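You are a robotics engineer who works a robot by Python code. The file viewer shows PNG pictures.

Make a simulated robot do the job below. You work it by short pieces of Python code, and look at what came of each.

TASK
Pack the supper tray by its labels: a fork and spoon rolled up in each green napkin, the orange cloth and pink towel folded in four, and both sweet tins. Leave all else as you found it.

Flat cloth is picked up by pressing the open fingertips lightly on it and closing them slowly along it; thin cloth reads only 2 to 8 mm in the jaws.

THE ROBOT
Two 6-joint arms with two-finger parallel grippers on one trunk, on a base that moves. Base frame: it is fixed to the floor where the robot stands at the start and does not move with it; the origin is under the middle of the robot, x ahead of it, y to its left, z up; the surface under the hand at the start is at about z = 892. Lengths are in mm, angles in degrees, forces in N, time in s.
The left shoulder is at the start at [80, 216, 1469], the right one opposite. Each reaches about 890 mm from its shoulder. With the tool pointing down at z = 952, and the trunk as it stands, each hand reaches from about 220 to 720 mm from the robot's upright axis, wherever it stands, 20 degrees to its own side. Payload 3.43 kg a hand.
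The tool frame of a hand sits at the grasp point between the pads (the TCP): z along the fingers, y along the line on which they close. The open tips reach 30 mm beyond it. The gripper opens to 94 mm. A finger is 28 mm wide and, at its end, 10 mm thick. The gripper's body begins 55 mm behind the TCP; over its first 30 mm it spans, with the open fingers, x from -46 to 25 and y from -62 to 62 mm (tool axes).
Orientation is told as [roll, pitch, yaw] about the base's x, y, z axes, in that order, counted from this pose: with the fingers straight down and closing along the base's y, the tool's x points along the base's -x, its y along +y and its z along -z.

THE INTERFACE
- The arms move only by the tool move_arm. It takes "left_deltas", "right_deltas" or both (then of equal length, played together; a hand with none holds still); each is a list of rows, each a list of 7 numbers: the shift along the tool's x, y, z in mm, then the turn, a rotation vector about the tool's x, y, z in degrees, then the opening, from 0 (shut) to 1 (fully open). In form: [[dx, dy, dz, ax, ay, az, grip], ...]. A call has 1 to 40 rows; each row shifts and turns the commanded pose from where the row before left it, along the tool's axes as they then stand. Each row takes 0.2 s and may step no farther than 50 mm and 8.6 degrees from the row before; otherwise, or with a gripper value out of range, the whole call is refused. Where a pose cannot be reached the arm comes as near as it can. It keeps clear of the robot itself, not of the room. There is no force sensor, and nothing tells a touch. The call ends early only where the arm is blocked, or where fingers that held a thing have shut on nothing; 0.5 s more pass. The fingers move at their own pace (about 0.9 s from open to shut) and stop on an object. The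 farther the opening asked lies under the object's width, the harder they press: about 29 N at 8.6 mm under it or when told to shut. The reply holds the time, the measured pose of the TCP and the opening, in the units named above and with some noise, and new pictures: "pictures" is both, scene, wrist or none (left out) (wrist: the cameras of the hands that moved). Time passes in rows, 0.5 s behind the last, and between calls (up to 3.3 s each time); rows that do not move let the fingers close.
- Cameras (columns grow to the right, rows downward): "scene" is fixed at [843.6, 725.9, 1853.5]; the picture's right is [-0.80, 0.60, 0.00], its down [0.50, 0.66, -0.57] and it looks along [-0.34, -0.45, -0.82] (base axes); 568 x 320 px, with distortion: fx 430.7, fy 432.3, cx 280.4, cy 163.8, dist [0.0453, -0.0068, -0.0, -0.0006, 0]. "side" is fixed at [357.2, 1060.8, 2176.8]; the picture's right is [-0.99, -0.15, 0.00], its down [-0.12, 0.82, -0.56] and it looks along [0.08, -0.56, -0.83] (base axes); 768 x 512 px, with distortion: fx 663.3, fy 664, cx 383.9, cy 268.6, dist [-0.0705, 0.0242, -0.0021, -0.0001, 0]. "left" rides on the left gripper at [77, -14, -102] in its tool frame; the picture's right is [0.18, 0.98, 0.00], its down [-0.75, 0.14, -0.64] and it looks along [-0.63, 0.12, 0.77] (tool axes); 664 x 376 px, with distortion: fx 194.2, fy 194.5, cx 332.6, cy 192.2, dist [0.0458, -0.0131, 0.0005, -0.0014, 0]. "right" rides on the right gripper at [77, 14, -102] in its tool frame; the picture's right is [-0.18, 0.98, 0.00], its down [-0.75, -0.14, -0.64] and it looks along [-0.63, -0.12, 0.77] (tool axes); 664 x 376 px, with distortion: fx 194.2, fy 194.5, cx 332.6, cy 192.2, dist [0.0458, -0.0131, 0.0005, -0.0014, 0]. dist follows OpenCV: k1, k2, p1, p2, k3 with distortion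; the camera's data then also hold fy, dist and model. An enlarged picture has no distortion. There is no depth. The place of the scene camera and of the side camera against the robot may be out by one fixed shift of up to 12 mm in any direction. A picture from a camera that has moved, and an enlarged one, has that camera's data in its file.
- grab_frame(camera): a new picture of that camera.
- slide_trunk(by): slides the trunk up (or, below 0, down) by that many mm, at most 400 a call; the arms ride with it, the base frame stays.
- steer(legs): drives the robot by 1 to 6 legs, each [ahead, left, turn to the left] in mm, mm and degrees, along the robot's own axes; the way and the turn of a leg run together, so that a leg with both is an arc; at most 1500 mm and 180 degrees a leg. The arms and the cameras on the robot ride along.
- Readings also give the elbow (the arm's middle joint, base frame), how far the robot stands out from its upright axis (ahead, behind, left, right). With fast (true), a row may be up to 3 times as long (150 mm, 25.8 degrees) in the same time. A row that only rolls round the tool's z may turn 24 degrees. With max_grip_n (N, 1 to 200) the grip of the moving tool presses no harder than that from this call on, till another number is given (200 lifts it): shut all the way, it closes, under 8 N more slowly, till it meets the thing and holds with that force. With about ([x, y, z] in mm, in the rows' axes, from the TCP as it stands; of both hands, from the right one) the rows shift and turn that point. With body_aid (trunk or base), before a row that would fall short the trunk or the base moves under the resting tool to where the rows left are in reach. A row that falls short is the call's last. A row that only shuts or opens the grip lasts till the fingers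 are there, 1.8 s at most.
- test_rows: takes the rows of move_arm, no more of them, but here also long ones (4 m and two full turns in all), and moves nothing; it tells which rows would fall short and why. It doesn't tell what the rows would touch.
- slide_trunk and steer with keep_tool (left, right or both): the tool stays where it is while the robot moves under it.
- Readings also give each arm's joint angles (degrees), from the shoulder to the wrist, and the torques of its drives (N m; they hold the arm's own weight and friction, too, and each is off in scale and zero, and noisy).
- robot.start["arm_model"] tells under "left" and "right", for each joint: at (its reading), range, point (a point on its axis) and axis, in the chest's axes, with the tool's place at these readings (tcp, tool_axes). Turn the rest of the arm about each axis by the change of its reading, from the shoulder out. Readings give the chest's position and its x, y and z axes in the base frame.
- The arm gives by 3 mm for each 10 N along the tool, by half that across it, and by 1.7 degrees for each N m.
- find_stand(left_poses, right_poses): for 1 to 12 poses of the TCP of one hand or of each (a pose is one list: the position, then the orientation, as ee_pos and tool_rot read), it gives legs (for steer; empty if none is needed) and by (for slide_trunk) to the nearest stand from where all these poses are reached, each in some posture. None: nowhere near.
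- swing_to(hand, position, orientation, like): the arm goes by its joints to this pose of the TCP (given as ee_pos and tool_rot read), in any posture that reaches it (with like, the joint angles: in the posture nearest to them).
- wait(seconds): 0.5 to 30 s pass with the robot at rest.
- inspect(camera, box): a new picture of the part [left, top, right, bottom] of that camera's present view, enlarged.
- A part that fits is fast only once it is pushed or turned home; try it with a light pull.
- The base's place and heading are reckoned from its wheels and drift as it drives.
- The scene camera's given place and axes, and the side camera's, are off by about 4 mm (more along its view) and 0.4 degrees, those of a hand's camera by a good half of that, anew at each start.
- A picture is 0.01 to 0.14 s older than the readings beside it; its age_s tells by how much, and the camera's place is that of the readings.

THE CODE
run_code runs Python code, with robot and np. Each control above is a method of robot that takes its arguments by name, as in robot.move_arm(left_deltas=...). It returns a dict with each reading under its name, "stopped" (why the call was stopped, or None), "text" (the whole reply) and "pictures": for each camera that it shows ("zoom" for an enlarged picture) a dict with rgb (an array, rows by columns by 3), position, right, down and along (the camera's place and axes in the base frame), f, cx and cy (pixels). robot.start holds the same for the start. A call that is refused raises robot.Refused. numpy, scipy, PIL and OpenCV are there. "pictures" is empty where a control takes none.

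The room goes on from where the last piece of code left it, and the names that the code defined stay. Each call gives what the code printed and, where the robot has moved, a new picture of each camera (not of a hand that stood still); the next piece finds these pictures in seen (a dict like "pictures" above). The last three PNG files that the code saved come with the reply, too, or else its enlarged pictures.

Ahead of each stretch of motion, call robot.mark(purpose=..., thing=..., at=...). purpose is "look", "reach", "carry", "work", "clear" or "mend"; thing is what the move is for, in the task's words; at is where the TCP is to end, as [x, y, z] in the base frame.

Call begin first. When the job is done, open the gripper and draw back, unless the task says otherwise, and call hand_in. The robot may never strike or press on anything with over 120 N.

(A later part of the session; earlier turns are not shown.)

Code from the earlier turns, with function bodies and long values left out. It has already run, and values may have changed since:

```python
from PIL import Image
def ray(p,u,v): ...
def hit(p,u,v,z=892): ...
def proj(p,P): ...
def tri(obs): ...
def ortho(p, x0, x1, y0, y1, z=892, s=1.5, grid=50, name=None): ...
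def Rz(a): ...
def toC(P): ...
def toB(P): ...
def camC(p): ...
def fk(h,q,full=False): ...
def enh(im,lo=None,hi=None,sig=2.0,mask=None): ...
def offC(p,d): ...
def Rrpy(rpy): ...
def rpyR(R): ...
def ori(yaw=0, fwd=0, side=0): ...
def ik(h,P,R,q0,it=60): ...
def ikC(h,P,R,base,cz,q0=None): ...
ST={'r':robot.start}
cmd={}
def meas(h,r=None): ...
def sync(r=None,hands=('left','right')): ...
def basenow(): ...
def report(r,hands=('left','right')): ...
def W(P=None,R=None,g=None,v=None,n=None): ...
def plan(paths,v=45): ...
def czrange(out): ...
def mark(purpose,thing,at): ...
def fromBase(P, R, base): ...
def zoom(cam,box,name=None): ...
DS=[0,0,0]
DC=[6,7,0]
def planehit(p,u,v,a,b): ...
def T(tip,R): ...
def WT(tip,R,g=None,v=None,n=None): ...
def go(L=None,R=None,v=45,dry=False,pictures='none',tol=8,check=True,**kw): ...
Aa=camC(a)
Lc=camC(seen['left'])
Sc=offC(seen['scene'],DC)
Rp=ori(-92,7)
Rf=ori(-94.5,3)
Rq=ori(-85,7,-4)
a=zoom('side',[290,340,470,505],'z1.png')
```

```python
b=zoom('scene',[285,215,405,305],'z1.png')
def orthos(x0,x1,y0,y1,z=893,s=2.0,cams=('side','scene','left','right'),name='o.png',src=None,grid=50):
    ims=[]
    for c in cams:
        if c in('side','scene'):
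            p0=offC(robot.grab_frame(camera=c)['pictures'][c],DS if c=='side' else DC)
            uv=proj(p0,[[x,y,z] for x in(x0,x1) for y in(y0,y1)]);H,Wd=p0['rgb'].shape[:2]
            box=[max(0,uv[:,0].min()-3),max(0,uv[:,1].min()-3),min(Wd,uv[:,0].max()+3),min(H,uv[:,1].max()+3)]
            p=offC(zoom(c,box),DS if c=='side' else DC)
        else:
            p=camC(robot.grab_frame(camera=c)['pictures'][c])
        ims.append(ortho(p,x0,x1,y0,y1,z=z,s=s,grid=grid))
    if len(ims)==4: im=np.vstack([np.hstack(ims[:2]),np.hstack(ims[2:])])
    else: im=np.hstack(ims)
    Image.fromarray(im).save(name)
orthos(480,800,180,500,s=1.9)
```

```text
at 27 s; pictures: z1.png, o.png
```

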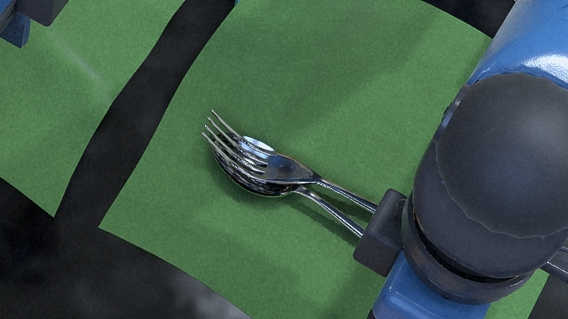

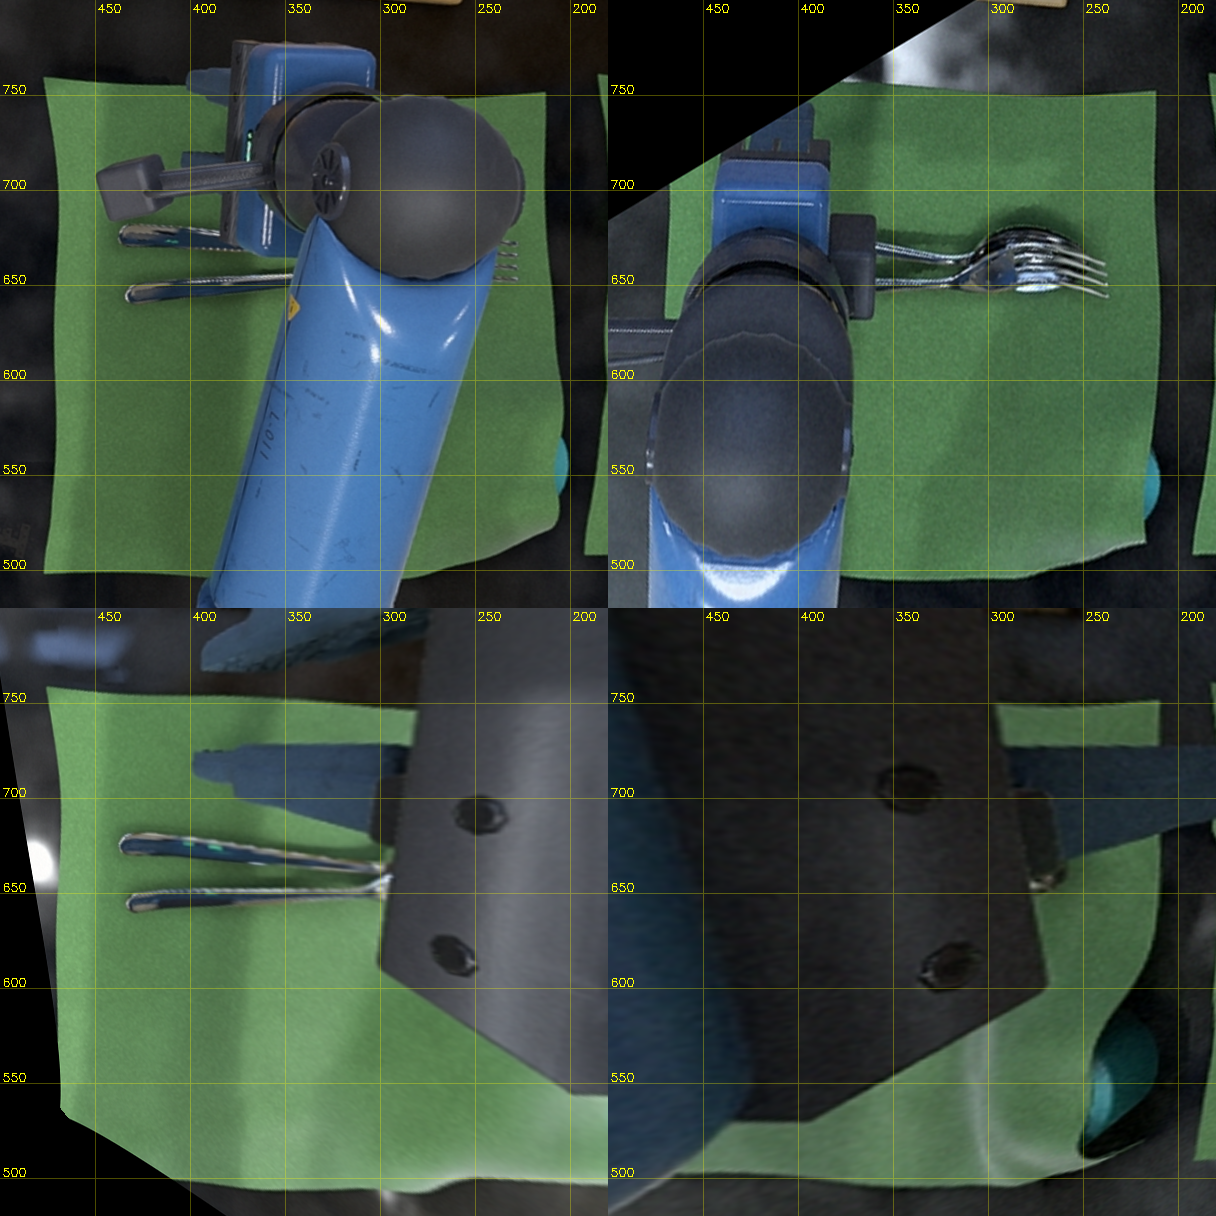

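```python
YL,YR=420,266
eL,eR=755.0,749.0
RL0,RR0=ori(-92,0),ori(88,0)
mark('reach','green napkin',[eL-17,YL,921])
go(L=[WT([eL-17,YL-3,925],ori(-92,1),28),WT([eL-17,YL,890.5],RL0,28,v=15)],
   R=[WT([eR-18,YR-12,925],ori(88,1),28),WT([eR-17,YR,890.5],RR0,28,v=15)])
```

```text
t 29.4 stopped: None | base [166.  230.3  -6. ] cz 1406.1
  left [738.4 418.5 923.3] err [ 0.4 -1.5  2.8] rot err [ 0.1 -0.3 -0. ] gap 25.3 q [3.9, 18.9, 0.0, 87.1, -0.1, -105.8, -89.9] tq [-0.24, 9.72, -1.15, 4.07, 0.14, 0.1, -0.06]
  right [731.3 266.2 923.1] err [-0.7  0.2  2.6] rot err [-0.  -0.2 -0.1] gap 27.0 q [-33.2, 37.4, 0.0, 56.8, -0.1, -94.2, -60.8] tq [-0.29, 16.0, -0.21, 5.2, 0.19, -0.25, 0.0]
at 29 s; pictures: scene, right, left, side
```

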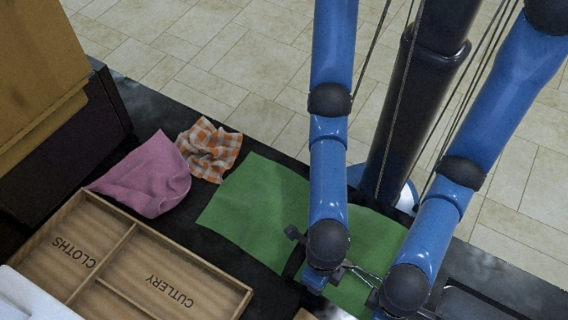

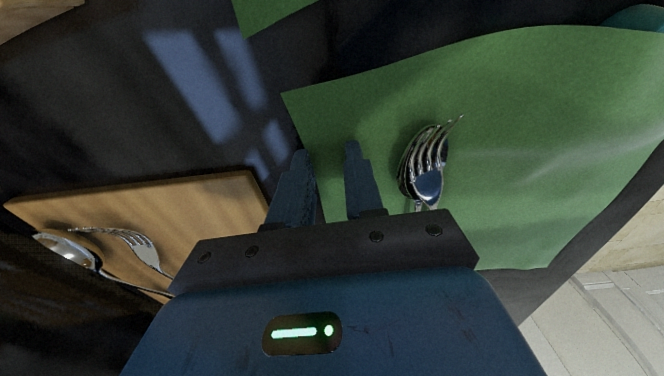

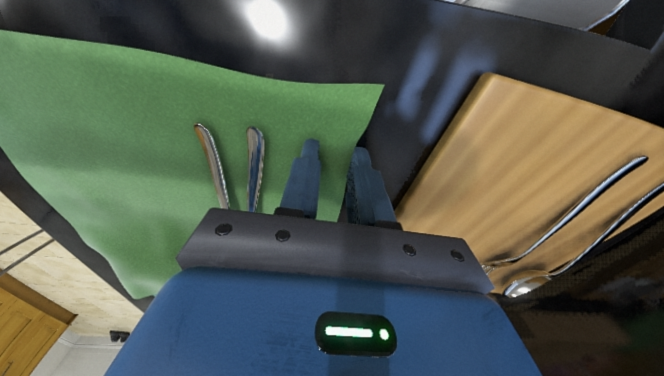

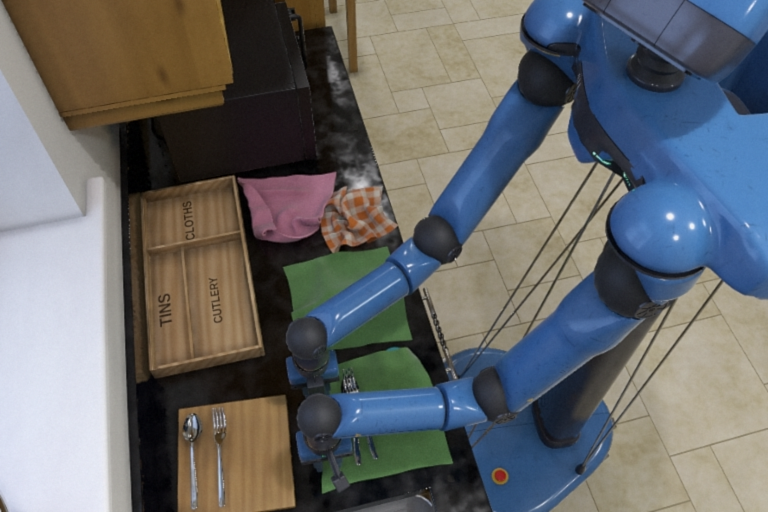

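```python
mark('work','green napkin',[660,420,955])
go(L=[WT([eL-27,YL,891.3],RL0,0,n=6),W(n=2)],R=[WT([eR-27,YR,891.3],RR0,0,n=6),W(n=2)])
a=zoom('left',[230,70,430,220],'z1.png');a=zoom('right',[230,70,430,220],'z2.png')
```

```text
t 36.2 stopped: None | base [166.  230.3  -6. ] cz 1406.0
  left [728.7 418.5 923.4] err [ 0.7 -1.5  2.1] rot err [-0.  -0.7 -0.1] gap 7.2 q [3.9, 17.1, 0.0, 89.9, 0.0, -106.3, -89.9] tq [0.42, 10.45, -1.26, 4.69, -0.03, -0.28, -0.06]
  right [722.1 267.3 923.2] err [0.1 1.3 1.9] rot err [ 0.1 -0.3 -0. ] gap 1.3 q [-33.7, 35.6, 0.0, 60.2, -0.1, -95.5, -60.4] tq [0.42, 15.7, -0.12, 5.11, -0.13, -0.15, 0.03]
at 36 s; pictures: scene, right, left, side, z1.png, z2.png
```

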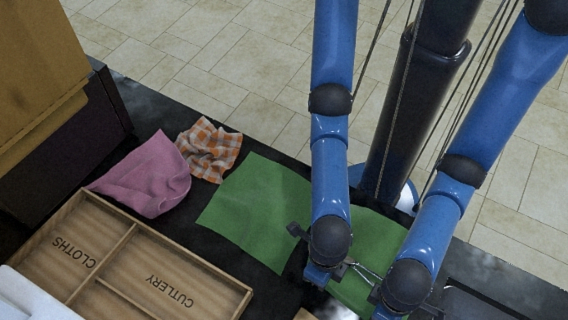

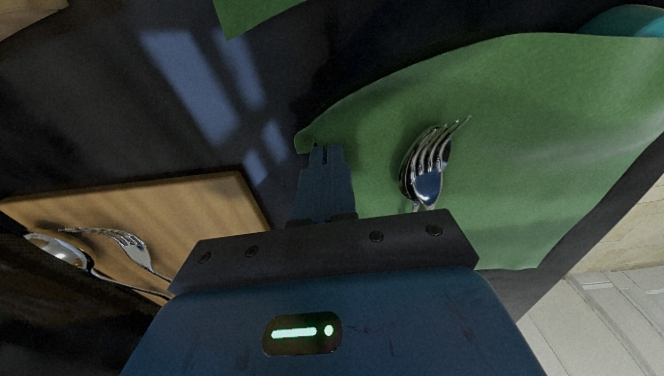

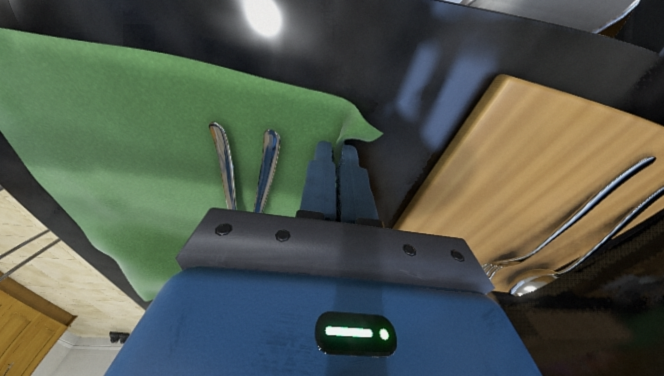

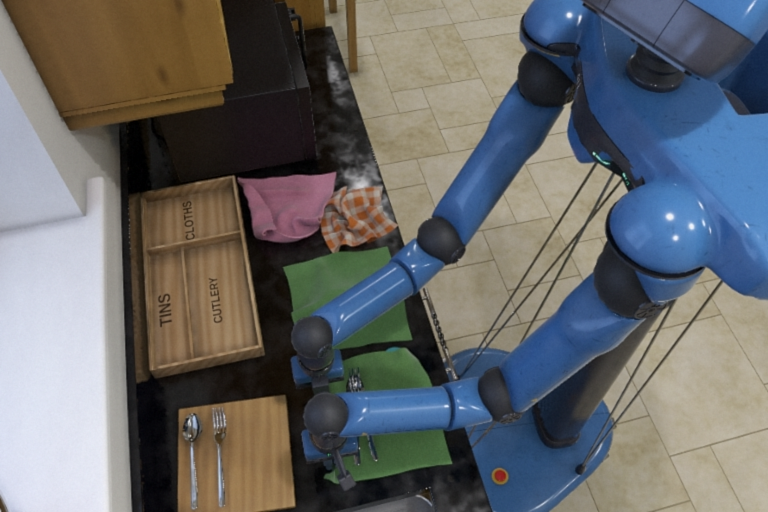

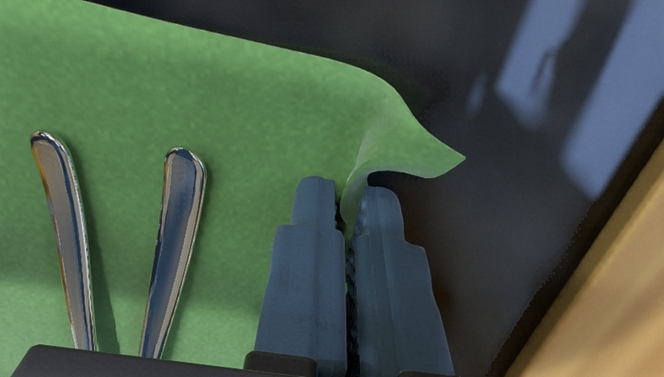

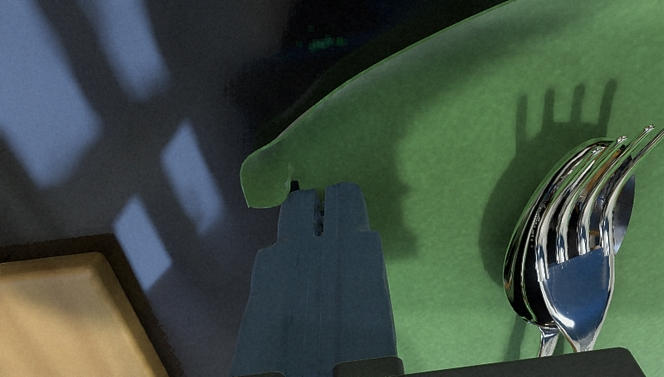

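```python
go(L=[WT([716,YL,914],ori(-92,8)),WT([692,YL,930],ori(-92,20)),WT([668,YL,928],ori(-92,32)),WT([652,YL,918],ori(-92,40))],
   R=[WT([712,YR,914],ori(88,8)),WT([694,YR,930],ori(88,20)),WT([674,YR,932],ori(88,32)),WT([660,YR,927],ori(88,40))],v=14)
a=zoom('left',[180,60,440,240],'z1.png');a=zoom('right',[230,60,490,240],'z2.png');a=zoom('side',[290,340,470,505],'z3.png')
```

```text
t 38.9 stopped: None | base [166.  230.3  -6. ] cz 1406.0
  left [633.  418.8 940.7] err [ 0.3 -1.2 -0.3] rot err [-0.2 -0.4 -0.1] gap 1.8 q [2.0, -19.6, 0.0, 124.3, -2.7, -64.3, -87.7] tq [0.18, 3.27, -0.9, 6.58, -0.04, 0.62, -0.1]
  right [640.2 266.7 949.4] err [-0.5  0.7 -0.6] rot err [ 0.  -0.2 -0.1] gap 1.3 q [-48.6, 5.1, 0.0, 101.9, -26.7, -76.6, -46.3] tq [0.49, 11.56, -0.05, 7.3, -0.46, 0.44, -0.02]
at 39 s; pictures: scene, right, left, side, z1.png, z2.png, z3.png
```

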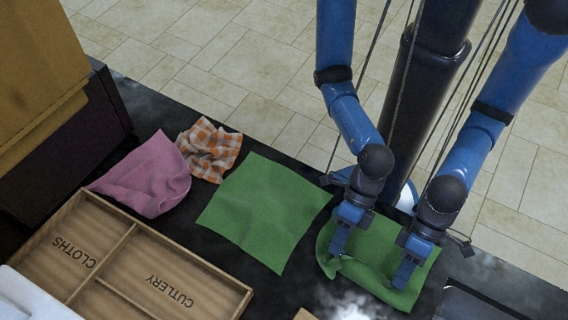

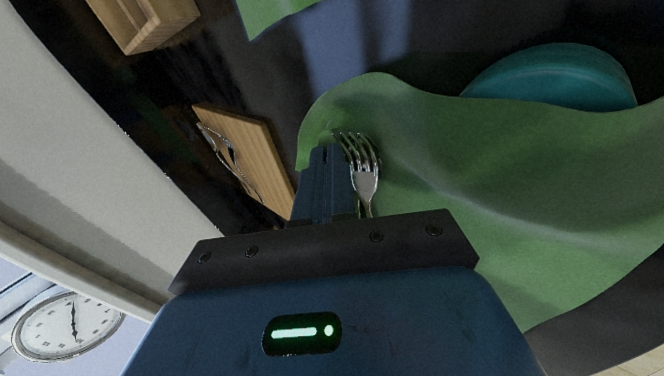

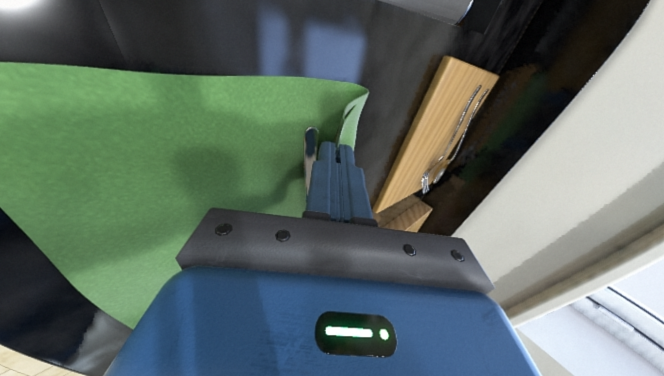

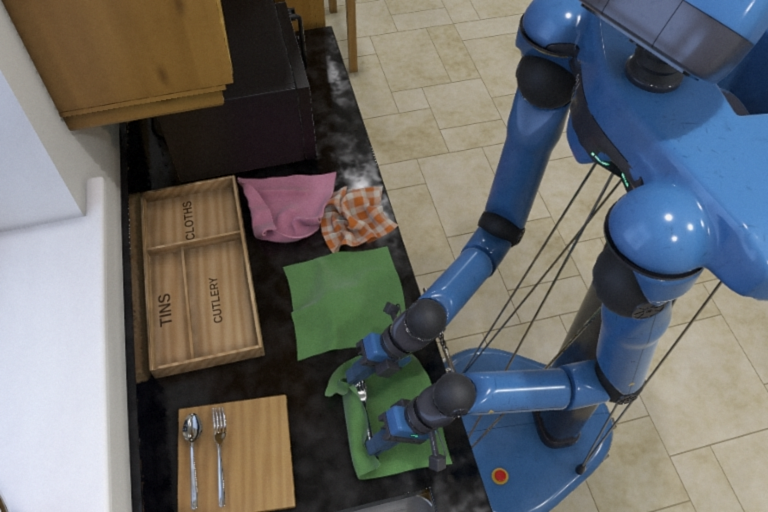

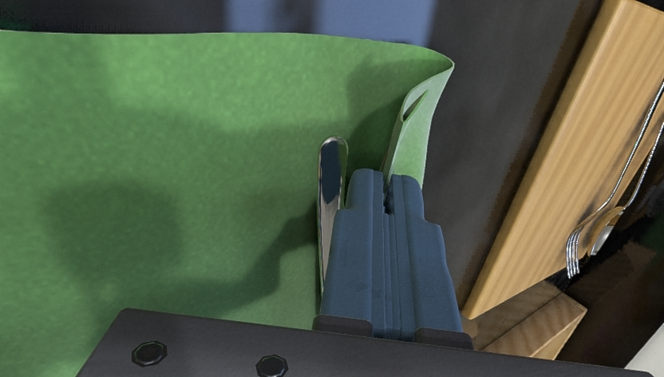

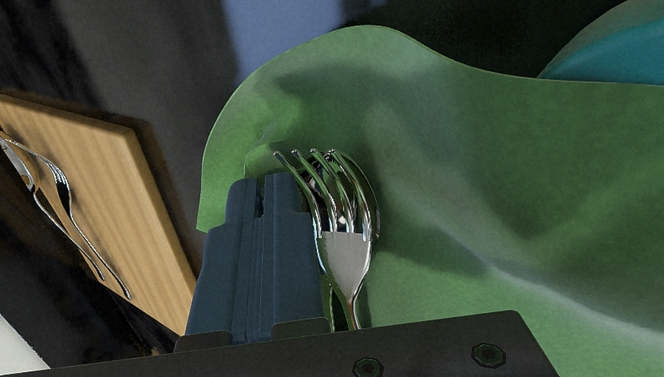

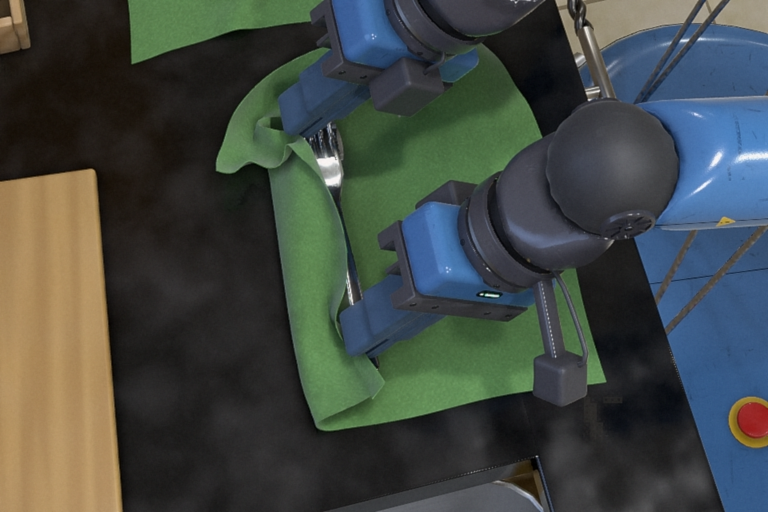

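```python
a=zoom('scene',[300,215,430,320],'z1.png');b=zoom('side',[315,340,405,410],'z2.png')
orthos(500,780,180,500,z=905,s=1.9,cams=('side','scene'))
```

```text
at 39 s; pictures: z1.png, z2.png, o.png
```

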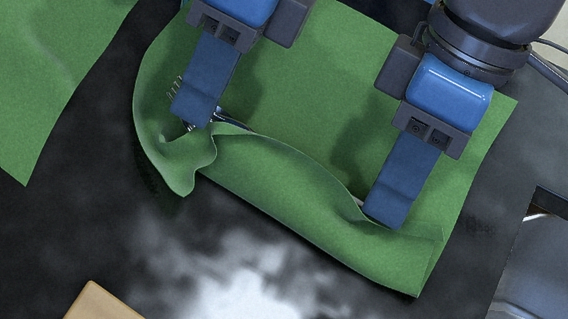

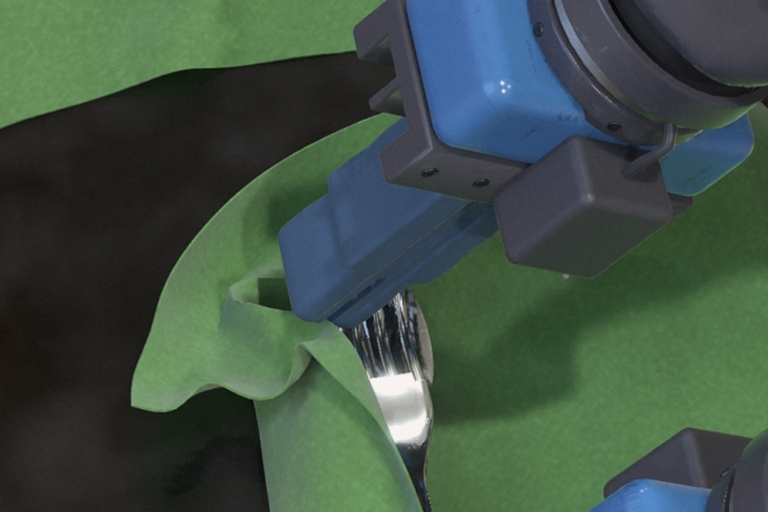

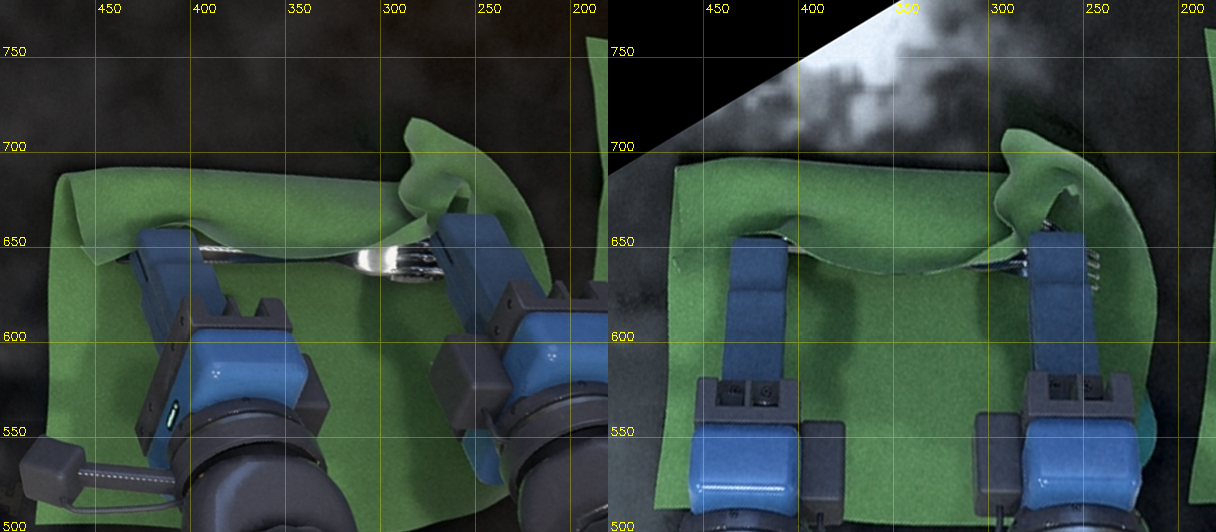

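```python
mark('mend','green napkin',[680,240,975])
go(R=[W(g=18)])
go(R=[WT([655,258,945],ori(88,32),24),WT([690,235,950],ori(88,10),28)],v=20)
a=zoom('scene',[300,215,430,320],'z1.png');b=zoom('right',[200,40,480,230],'z2.png')
orthos(500,780,180,500,z=905,s=1.9,cams=('side','scene'))
```

```text
t 39.8 stopped: None | base [166.  230.3  -6. ] cz 1406.0
  right [639.8 266.4 949.3] err [-0.9  0.4 -0.7] rot err [ 0.  -0.1 -0.1] gap 18.2 q [-48.6, 5.1, 0.0, 102.0, -26.6, -76.7, -46.3] tq [-0.05, 10.43, -0.22, 7.03, -0.49, 0.38, 0.02]
t 41.6 stopped: None | base [166.  230.3  -6. ] cz 1406.0
  right [684.3 235.1 978.6] err [-0.5  0.1 -0.9] rot err [ 0.  -0.2  0.2] gap 28.3 q [-34.4, 22.8, 0.0, 90.9, -4.9, -104.7, -61.5] tq [0.45, 16.69, -0.14, 6.69, -0.03, 0.06, 0.0]
at 42 s; pictures: scene, right, side, z1.png, z2.png, o.png
```

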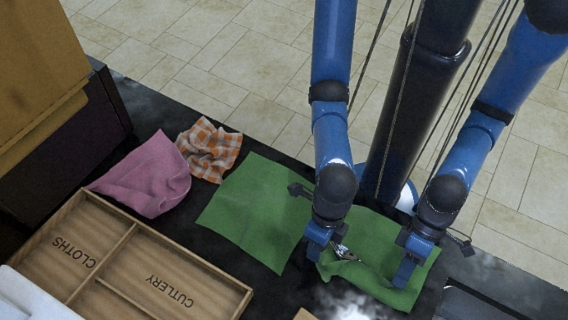

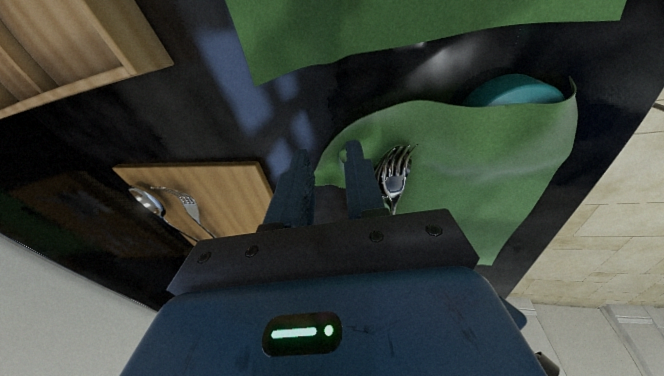

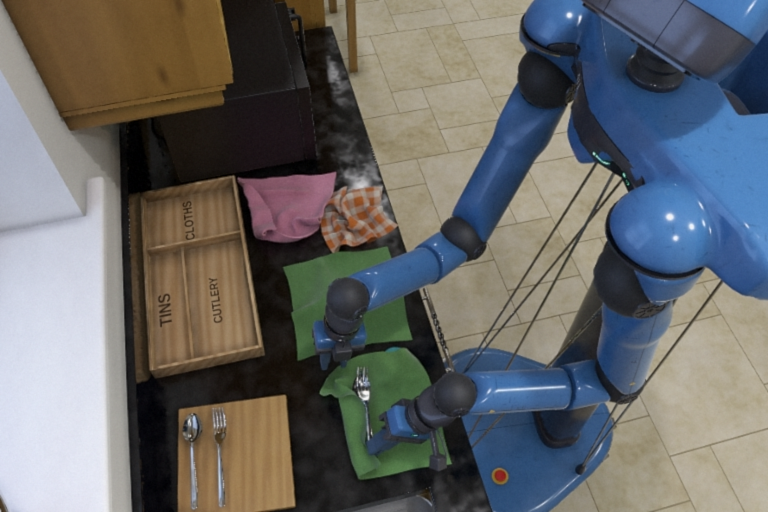

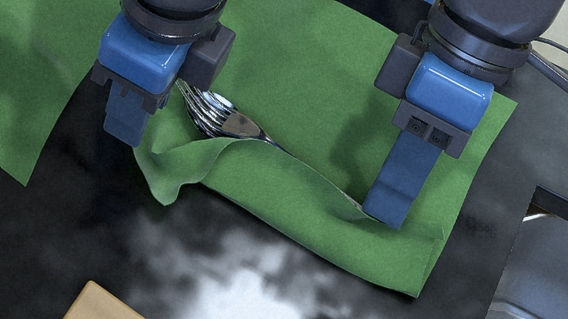

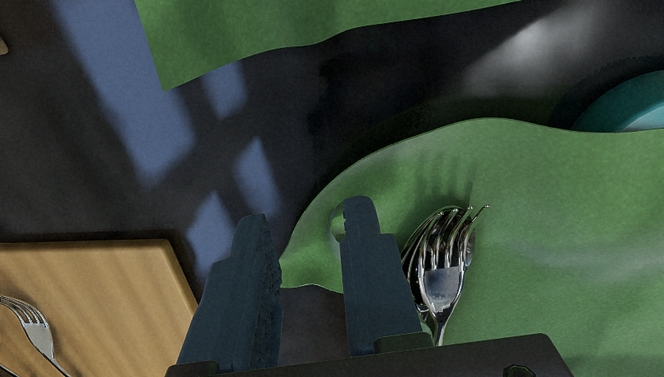

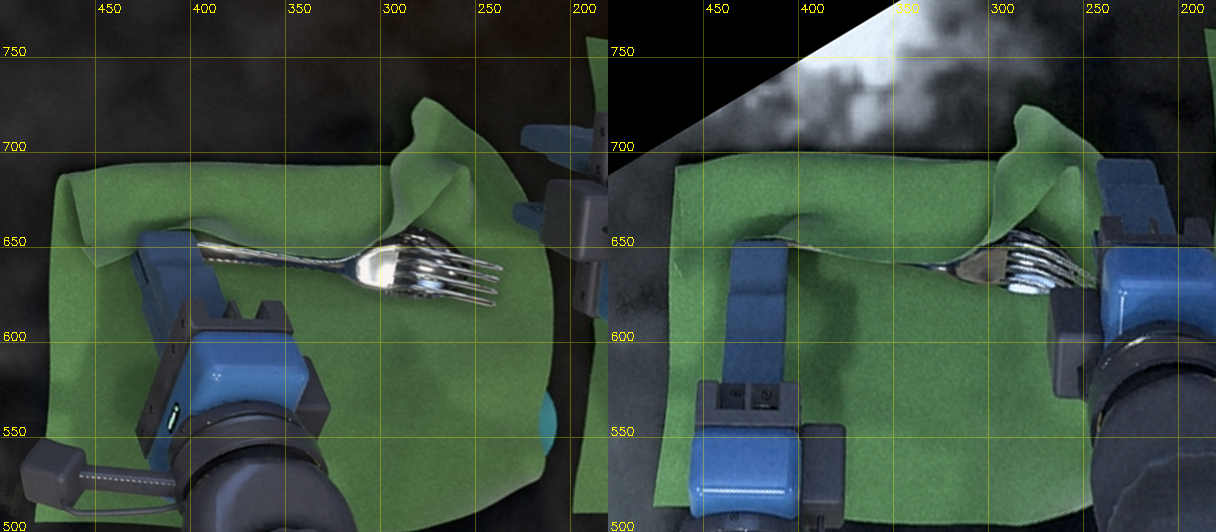

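```python
a=zoom('scene',[310,250,370,295],'z1.png');b=zoom('side',[312,365,376,410],'z2.png');c=zoom('right',[300,120,410,200],'z3.png')
```

```text
at 42 s; pictures: z1.png, z2.png, z3.png
```

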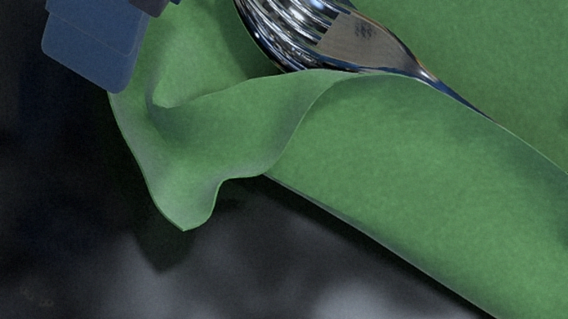

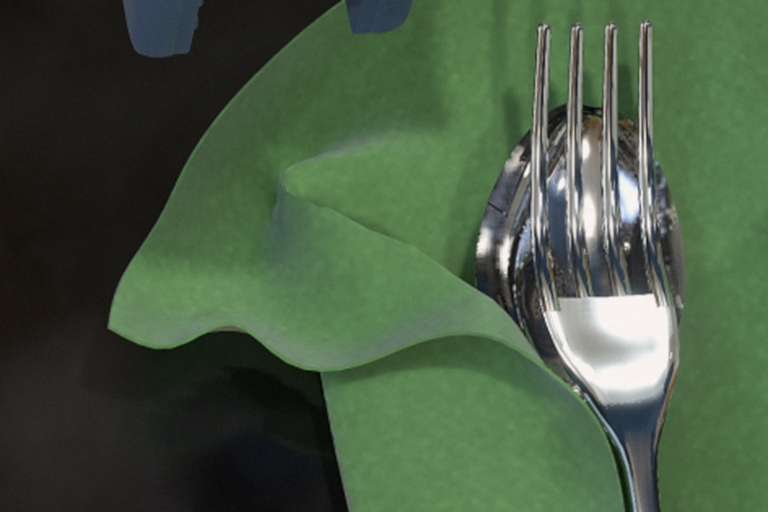

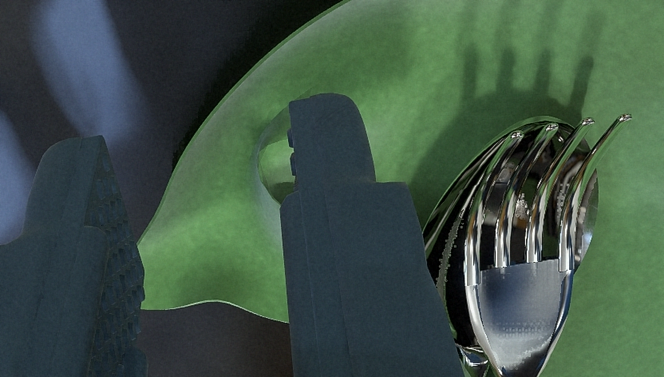

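```python
A,B,C_=offC(a,DC),offC(b,DS),camC(c)
print('corner',tri([(A,184,231),(B,108,327)]))
print('nub',tri([(A,155,103),(B,285,180),(C_,262,160)]))
print('edge bend',tri([(A,222,181),(B,232,326),(C_,212,301)]))
print('edge2',tri([(A,265,173),(B,322,371)]))
print('tine',tri([(B,647,23),(C_,629,117)]),tri([(B,544,27),(C_,519,134)]))
b2=zoom('left',[200,60,440,240],'z1.png');B2=camC(b2)
```

```text
corner (array([729. , 282.9, 916.7]), [0.5, 0.5])
nub (array([692.3, 255.2, 904.3]), [0.6, 0.8, 0.5])
edge bend (array([708.1, 285.8, 914. ]), [0.0, 1.3, 1.3])
edge2 (array([693.2, 294.5, 902. ]), [1.3, 1.3])
tine (array([621.2, 246.8, 918.2]), [0.4, 0.4]) (array([640.2, 245.3, 922.7]), [0.4, 0.4])
at 42 s; pictures: z1.png
```

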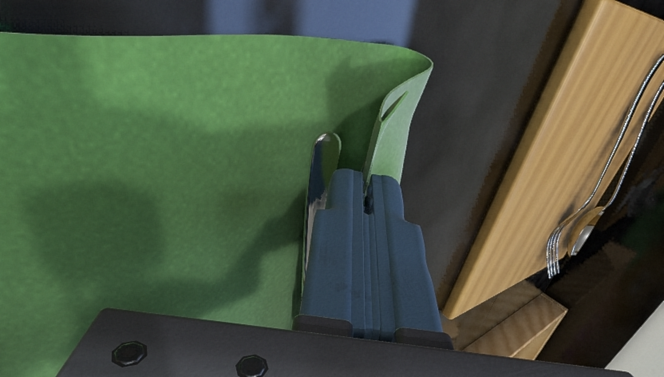

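```python
mark('mend','green napkin',[718,272,930])
go(R=[WT([716,268,940],ori(10,2),54),WT([718,272,900],ori(0,0),54,v=20)])
go(R=[WT([718,274,900],ori(0,0),0,n=4),W(n=1)])
a=zoom('scene',[300,215,430,320],'z1.png');b=zoom('right',[200,40,480,230],'z2.png')
```

```text
t 45.3 stopped: None | base [166.  230.3  -6. ] cz 1406.0
  right [718.3 272.3 929.5] err [ 0.3  0.3 -0.5] rot err [ 0.  -0.   0.1] gap 54.2 q [-34.3, 35.4, 0.0, 61.7, 0.0, -97.1, 28.2] tq [0.03, 19.44, -0.21, 6.62, 0.0, -0.06, 0.0]
t 53.3 stopped: None | base [166.  230.3  -6. ] cz 1406.1
  right [717.6 274.3 929.5] err [-0.4  0.3 -0.5] rot err [-0.   0.1  0.1] gap 2.1 q [-34.5, 35.5, 0.0, 61.4, 0.1, -97.1, 28.3] tq [0.33, 17.74, -0.15, 6.16, -0.07, -0.14, 0.02]
at 53 s; pictures: scene, right, side, z1.png, z2.png
```

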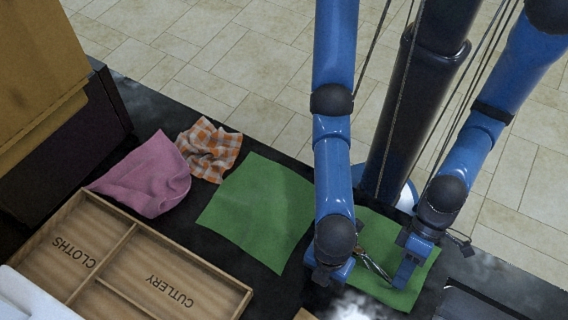

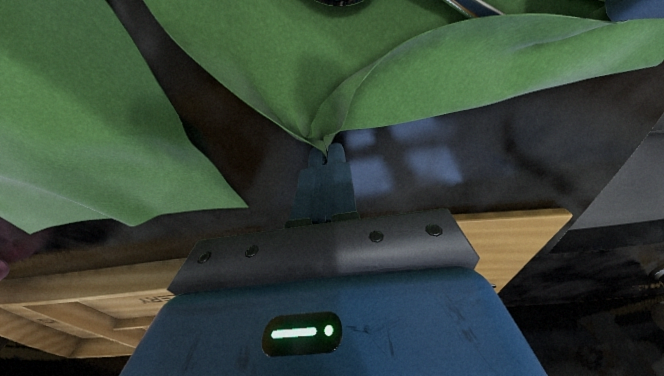

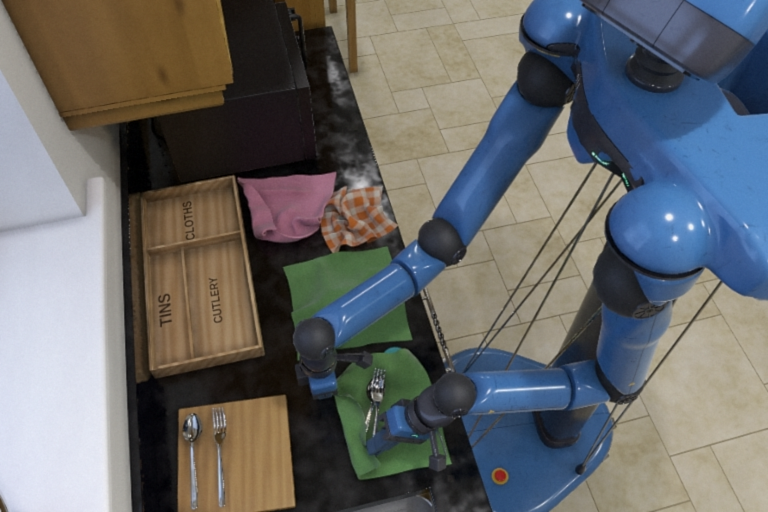

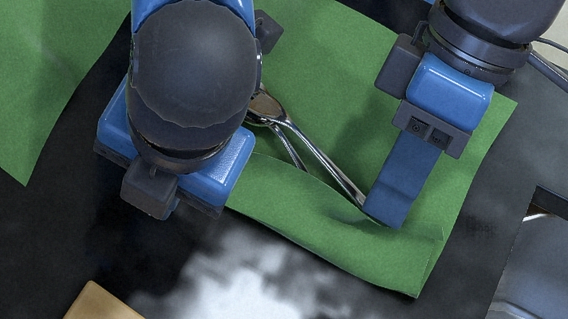

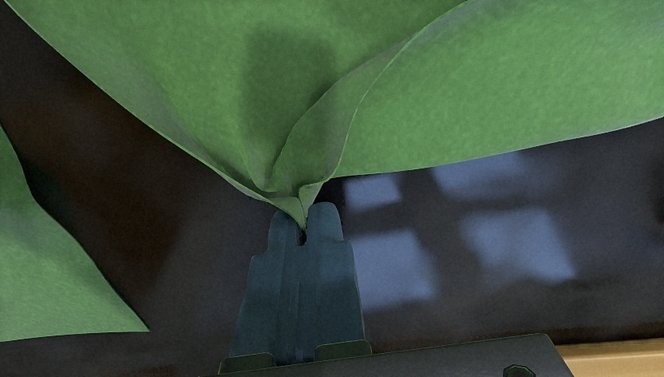

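```python
orthos(480,780,180,500,z=903,s=1.9,cams=('side','scene','left','right'))
b=zoom('side',[330,340,440,450],'z2.png')
```

```text
at 53 s; pictures: o.png, z2.png
```

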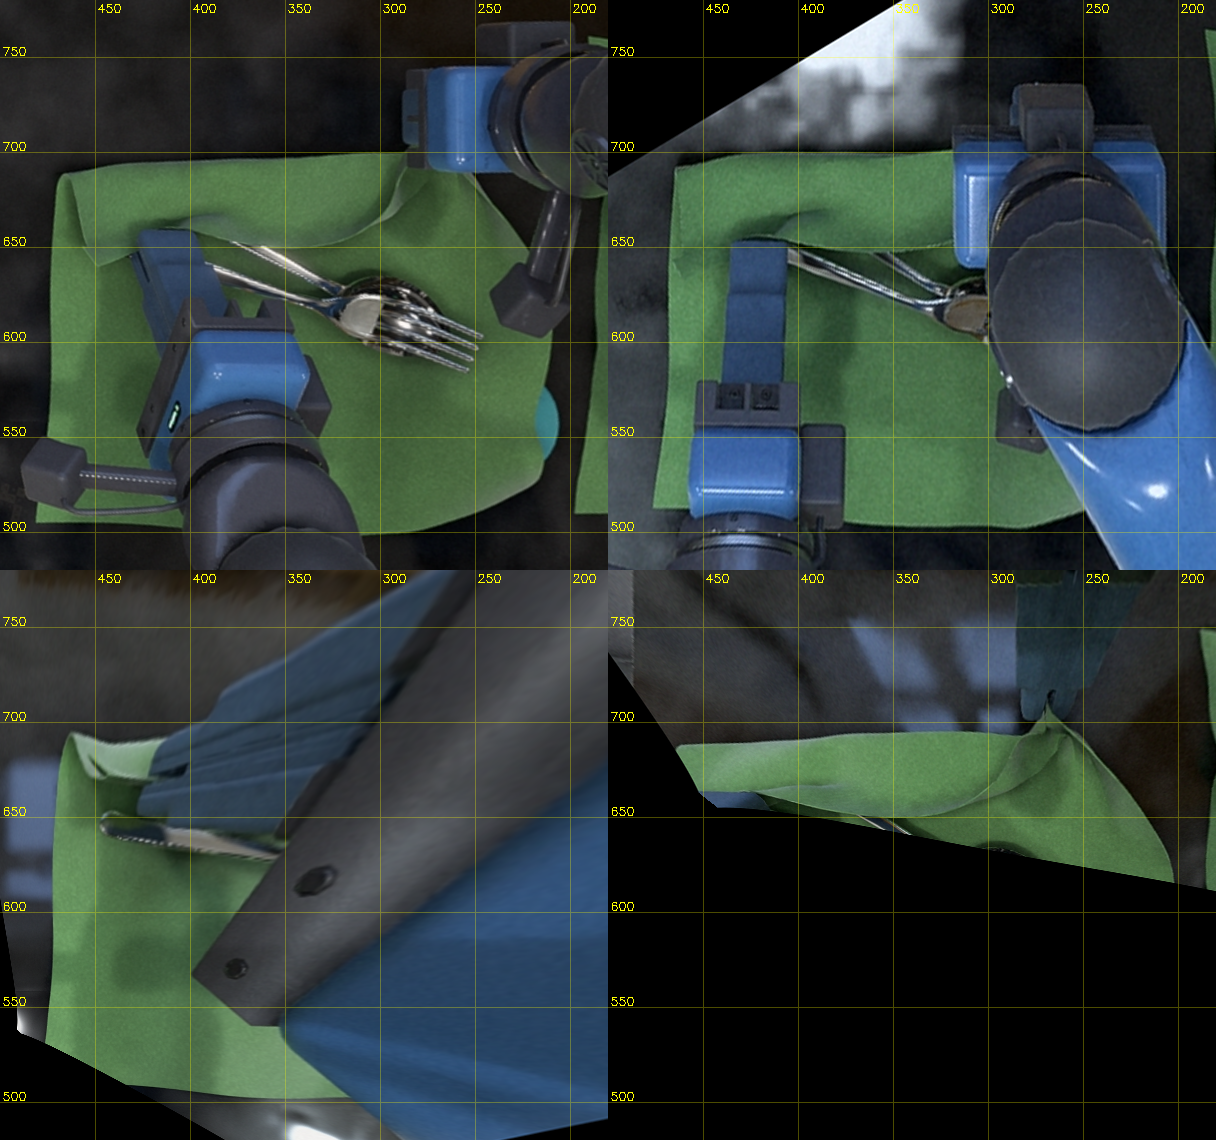

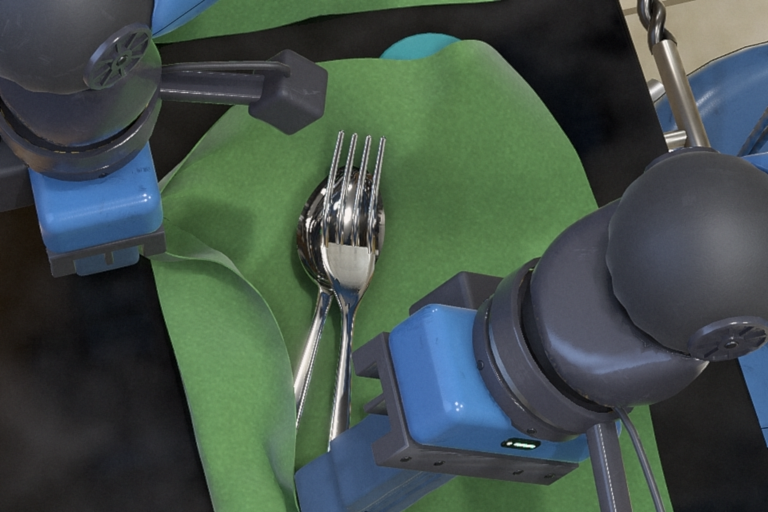

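```python
mark('mend','green napkin',[742,420,927])
go(L=[WT([680,420,932],ori(-92,28)),WT([718,420,925],ori(-92,14)),WT([738,420,899],ori(-92,4))],
   R=[WT([724,262,915],ori(0,0,4)),WT([735,242,914],ori(0,0,10)),WT([741,228,903],ori(0,0,15))],v=25)
go(L=[W(g=20)])
mark('mend','fork and spoon',[632,348,975])
go(L=[WT([728,415,930],ori(-95,8),30),WT([640,352,945],ori(-106,14),44)],v=35)
orthos(480,780,180,500,z=903,s=1.9,cams=('side','scene','left','right'))
b=zoom('left',[220,0,460,220],'z2.png')
```

```text
t 55.1 stopped: None | base [166.  230.3  -6. ] cz 1406.1
  left [736.5 417.7 931.8] err [ 0.6 -2.3  2.9] rot err [-0.4 -0.2 -0. ] gap 1.8 q [3.9, 16.6, 0.0, 92.0, 0.3, -104.5, -89.8] tq [2.78, 11.14, -0.87, 4.67, -0.87, -0.08, -0.1]
  right [740.  221.3 931.4] err [-1.   1.1 -0.6] rot err [ 0.5 -0.1 -0.3] gap 2.2 q [-23.3, 31.2, 0.0, 67.8, 14.7, -94.1, 19.2] tq [2.05, 18.19, -0.19, 6.7, -0.63, -0.26, -0.07]
t 56.0 stopped: None | base [166.  230.3  -6. ] cz 1406.0
  left [736.5 418.7 929.3] err [ 0.6 -1.3  0.4] rot err [-0.2 -0.5 -0. ] gap 19.8 q [3.9, 16.2, 0.0, 92.2, 0.0, -104.0, -89.9] tq [-0.35, 11.99, -0.91, 6.33, -0.04, 0.1, -0.06]
t 57.5 stopped: None | base [166.  230.3  -6. ] cz 1406.0
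  left [633.2 351.1 973.3] err [ 0.5 -0.9 -0.8] rot err [-0.  -0.4  0.1] gap 43.5 q [-9.3, -1.1, 0.0, 121.6, -4.0, -106.5, -92.2] tq [-0.09, 6.55, -1.32, 5.64, 0.1, 0.33, -0.08]
at 58 s; pictures: scene, right, left, side, o.png, z2.png
```

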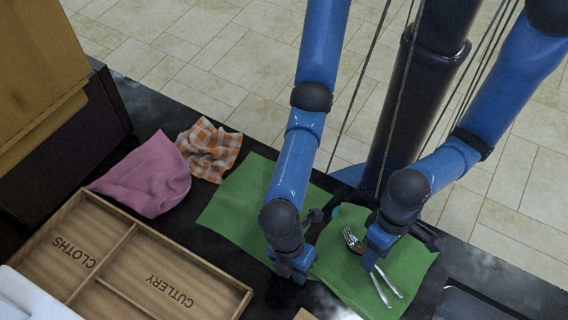

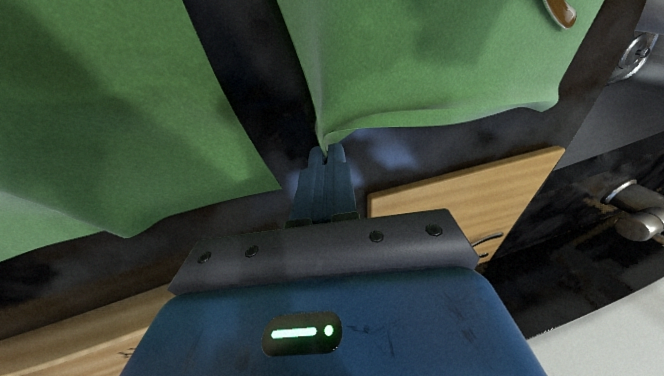

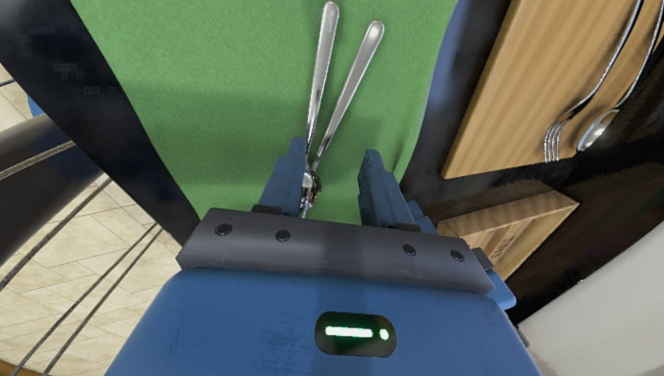

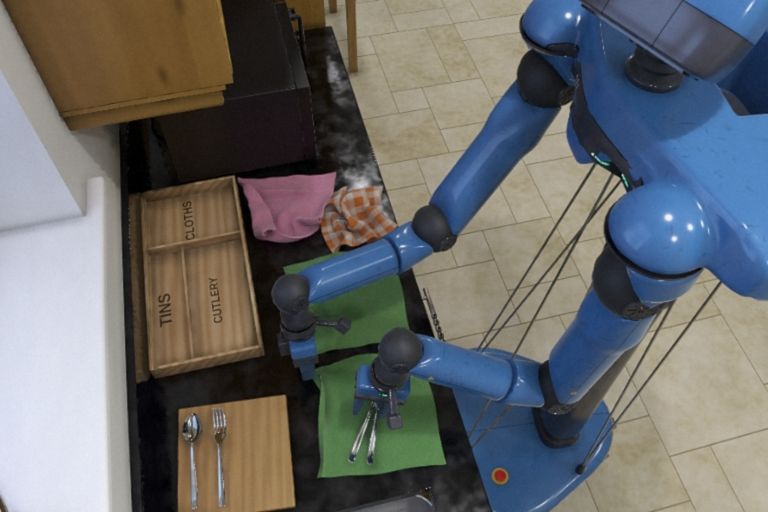

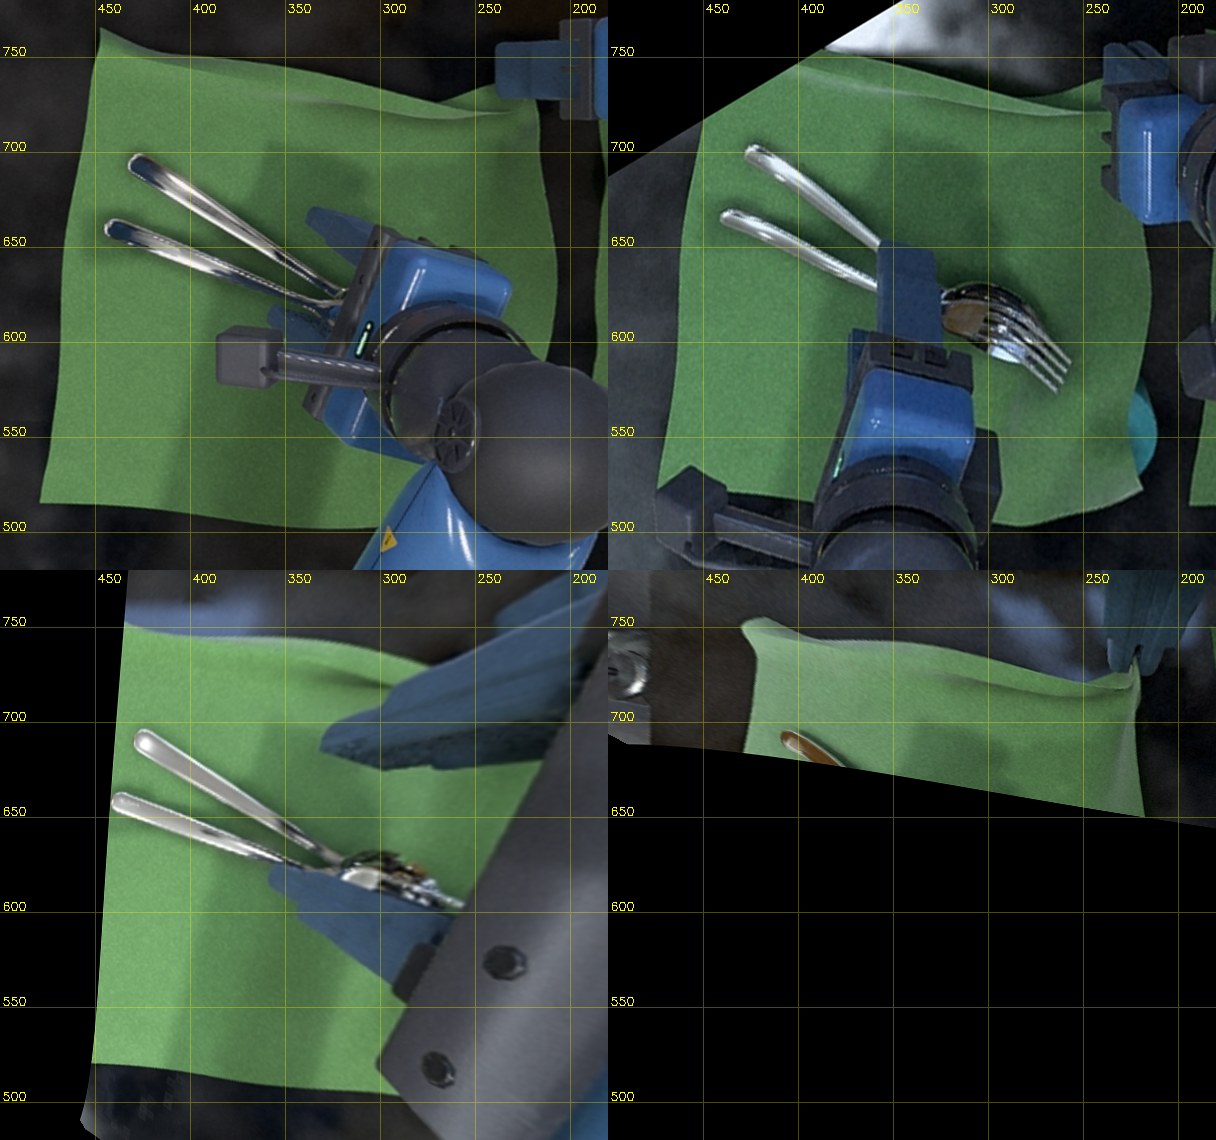

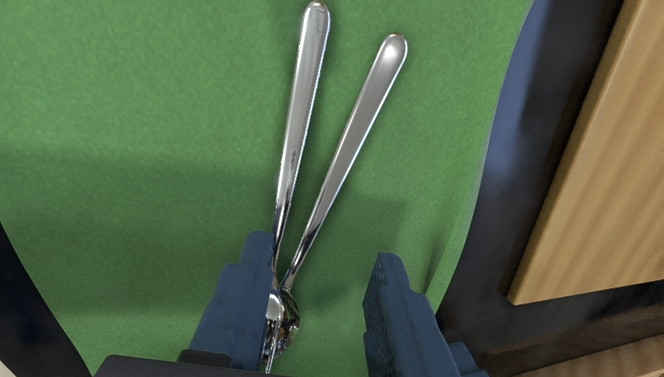

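```python
Rn=ori(-117,6)
mark('mend','fork and spoon',[668,333,930])
go(L=[WT([632,346,922],ori(-115,9),40),WT([631,345,898],Rn,40,v=20)])
go(L=[W(g=0)])
g=ST['r']['left_finger_gap']
assert g>4
go(L=[WT([640,342,914],ori(-112,8),n=2),WT([664,334,912],ori(-96,7)),WT([669,333,899],ori(-95,6),n=2)])
orthos(480,780,180,500,z=903,s=1.9,cams=('side','scene','left','right'))
b=zoom('left',[220,0,460,220],'z2.png')
```

```text
t 59.0 stopped: None | base [166.  230.3  -6. ] cz 1406.0
  left [628.6 343.7 927.4] err [ 0.8 -1.3 -0.4] rot err [ 0.  -0.5  0.2] gap 40.5 q [-9.4, 0.4, 0.0, 112.1, -1.8, -106.2, -102.0] tq [0.09, 7.63, -1.32, 6.54, 0.11, 0.01, -0.07]
t 59.9 stopped: None | base [166.  230.3  -6. ] cz 1406.0
  left [628.9 343.8 927.3] err [ 1.  -1.2 -0.5] rot err [ 0.  -0.5  0.2] gap 6.6 q [-9.4, 0.4, 0.0, 112.1, -1.8, -106.1, -102.0] tq [0.26, 7.4, -1.2, 6.29, 0.07, -0.01, -0.07]
t 61.6 stopped: None | base [166.  230.3  -6. ] cz 1406.0
  left [666.5 332.1 928.4] err [ 0.7 -0.9 -0.4] rot err [-0.1 -0.4 -0. ] gap 6.6 q [-9.5, 6.5, 0.0, 105.1, -1.8, -105.3, -80.0] tq [0.39, 9.97, -1.01, 6.11, 0.07, 0.17, -0.13]
at 62 s; pictures: scene, left, side, o.png, z2.png
```

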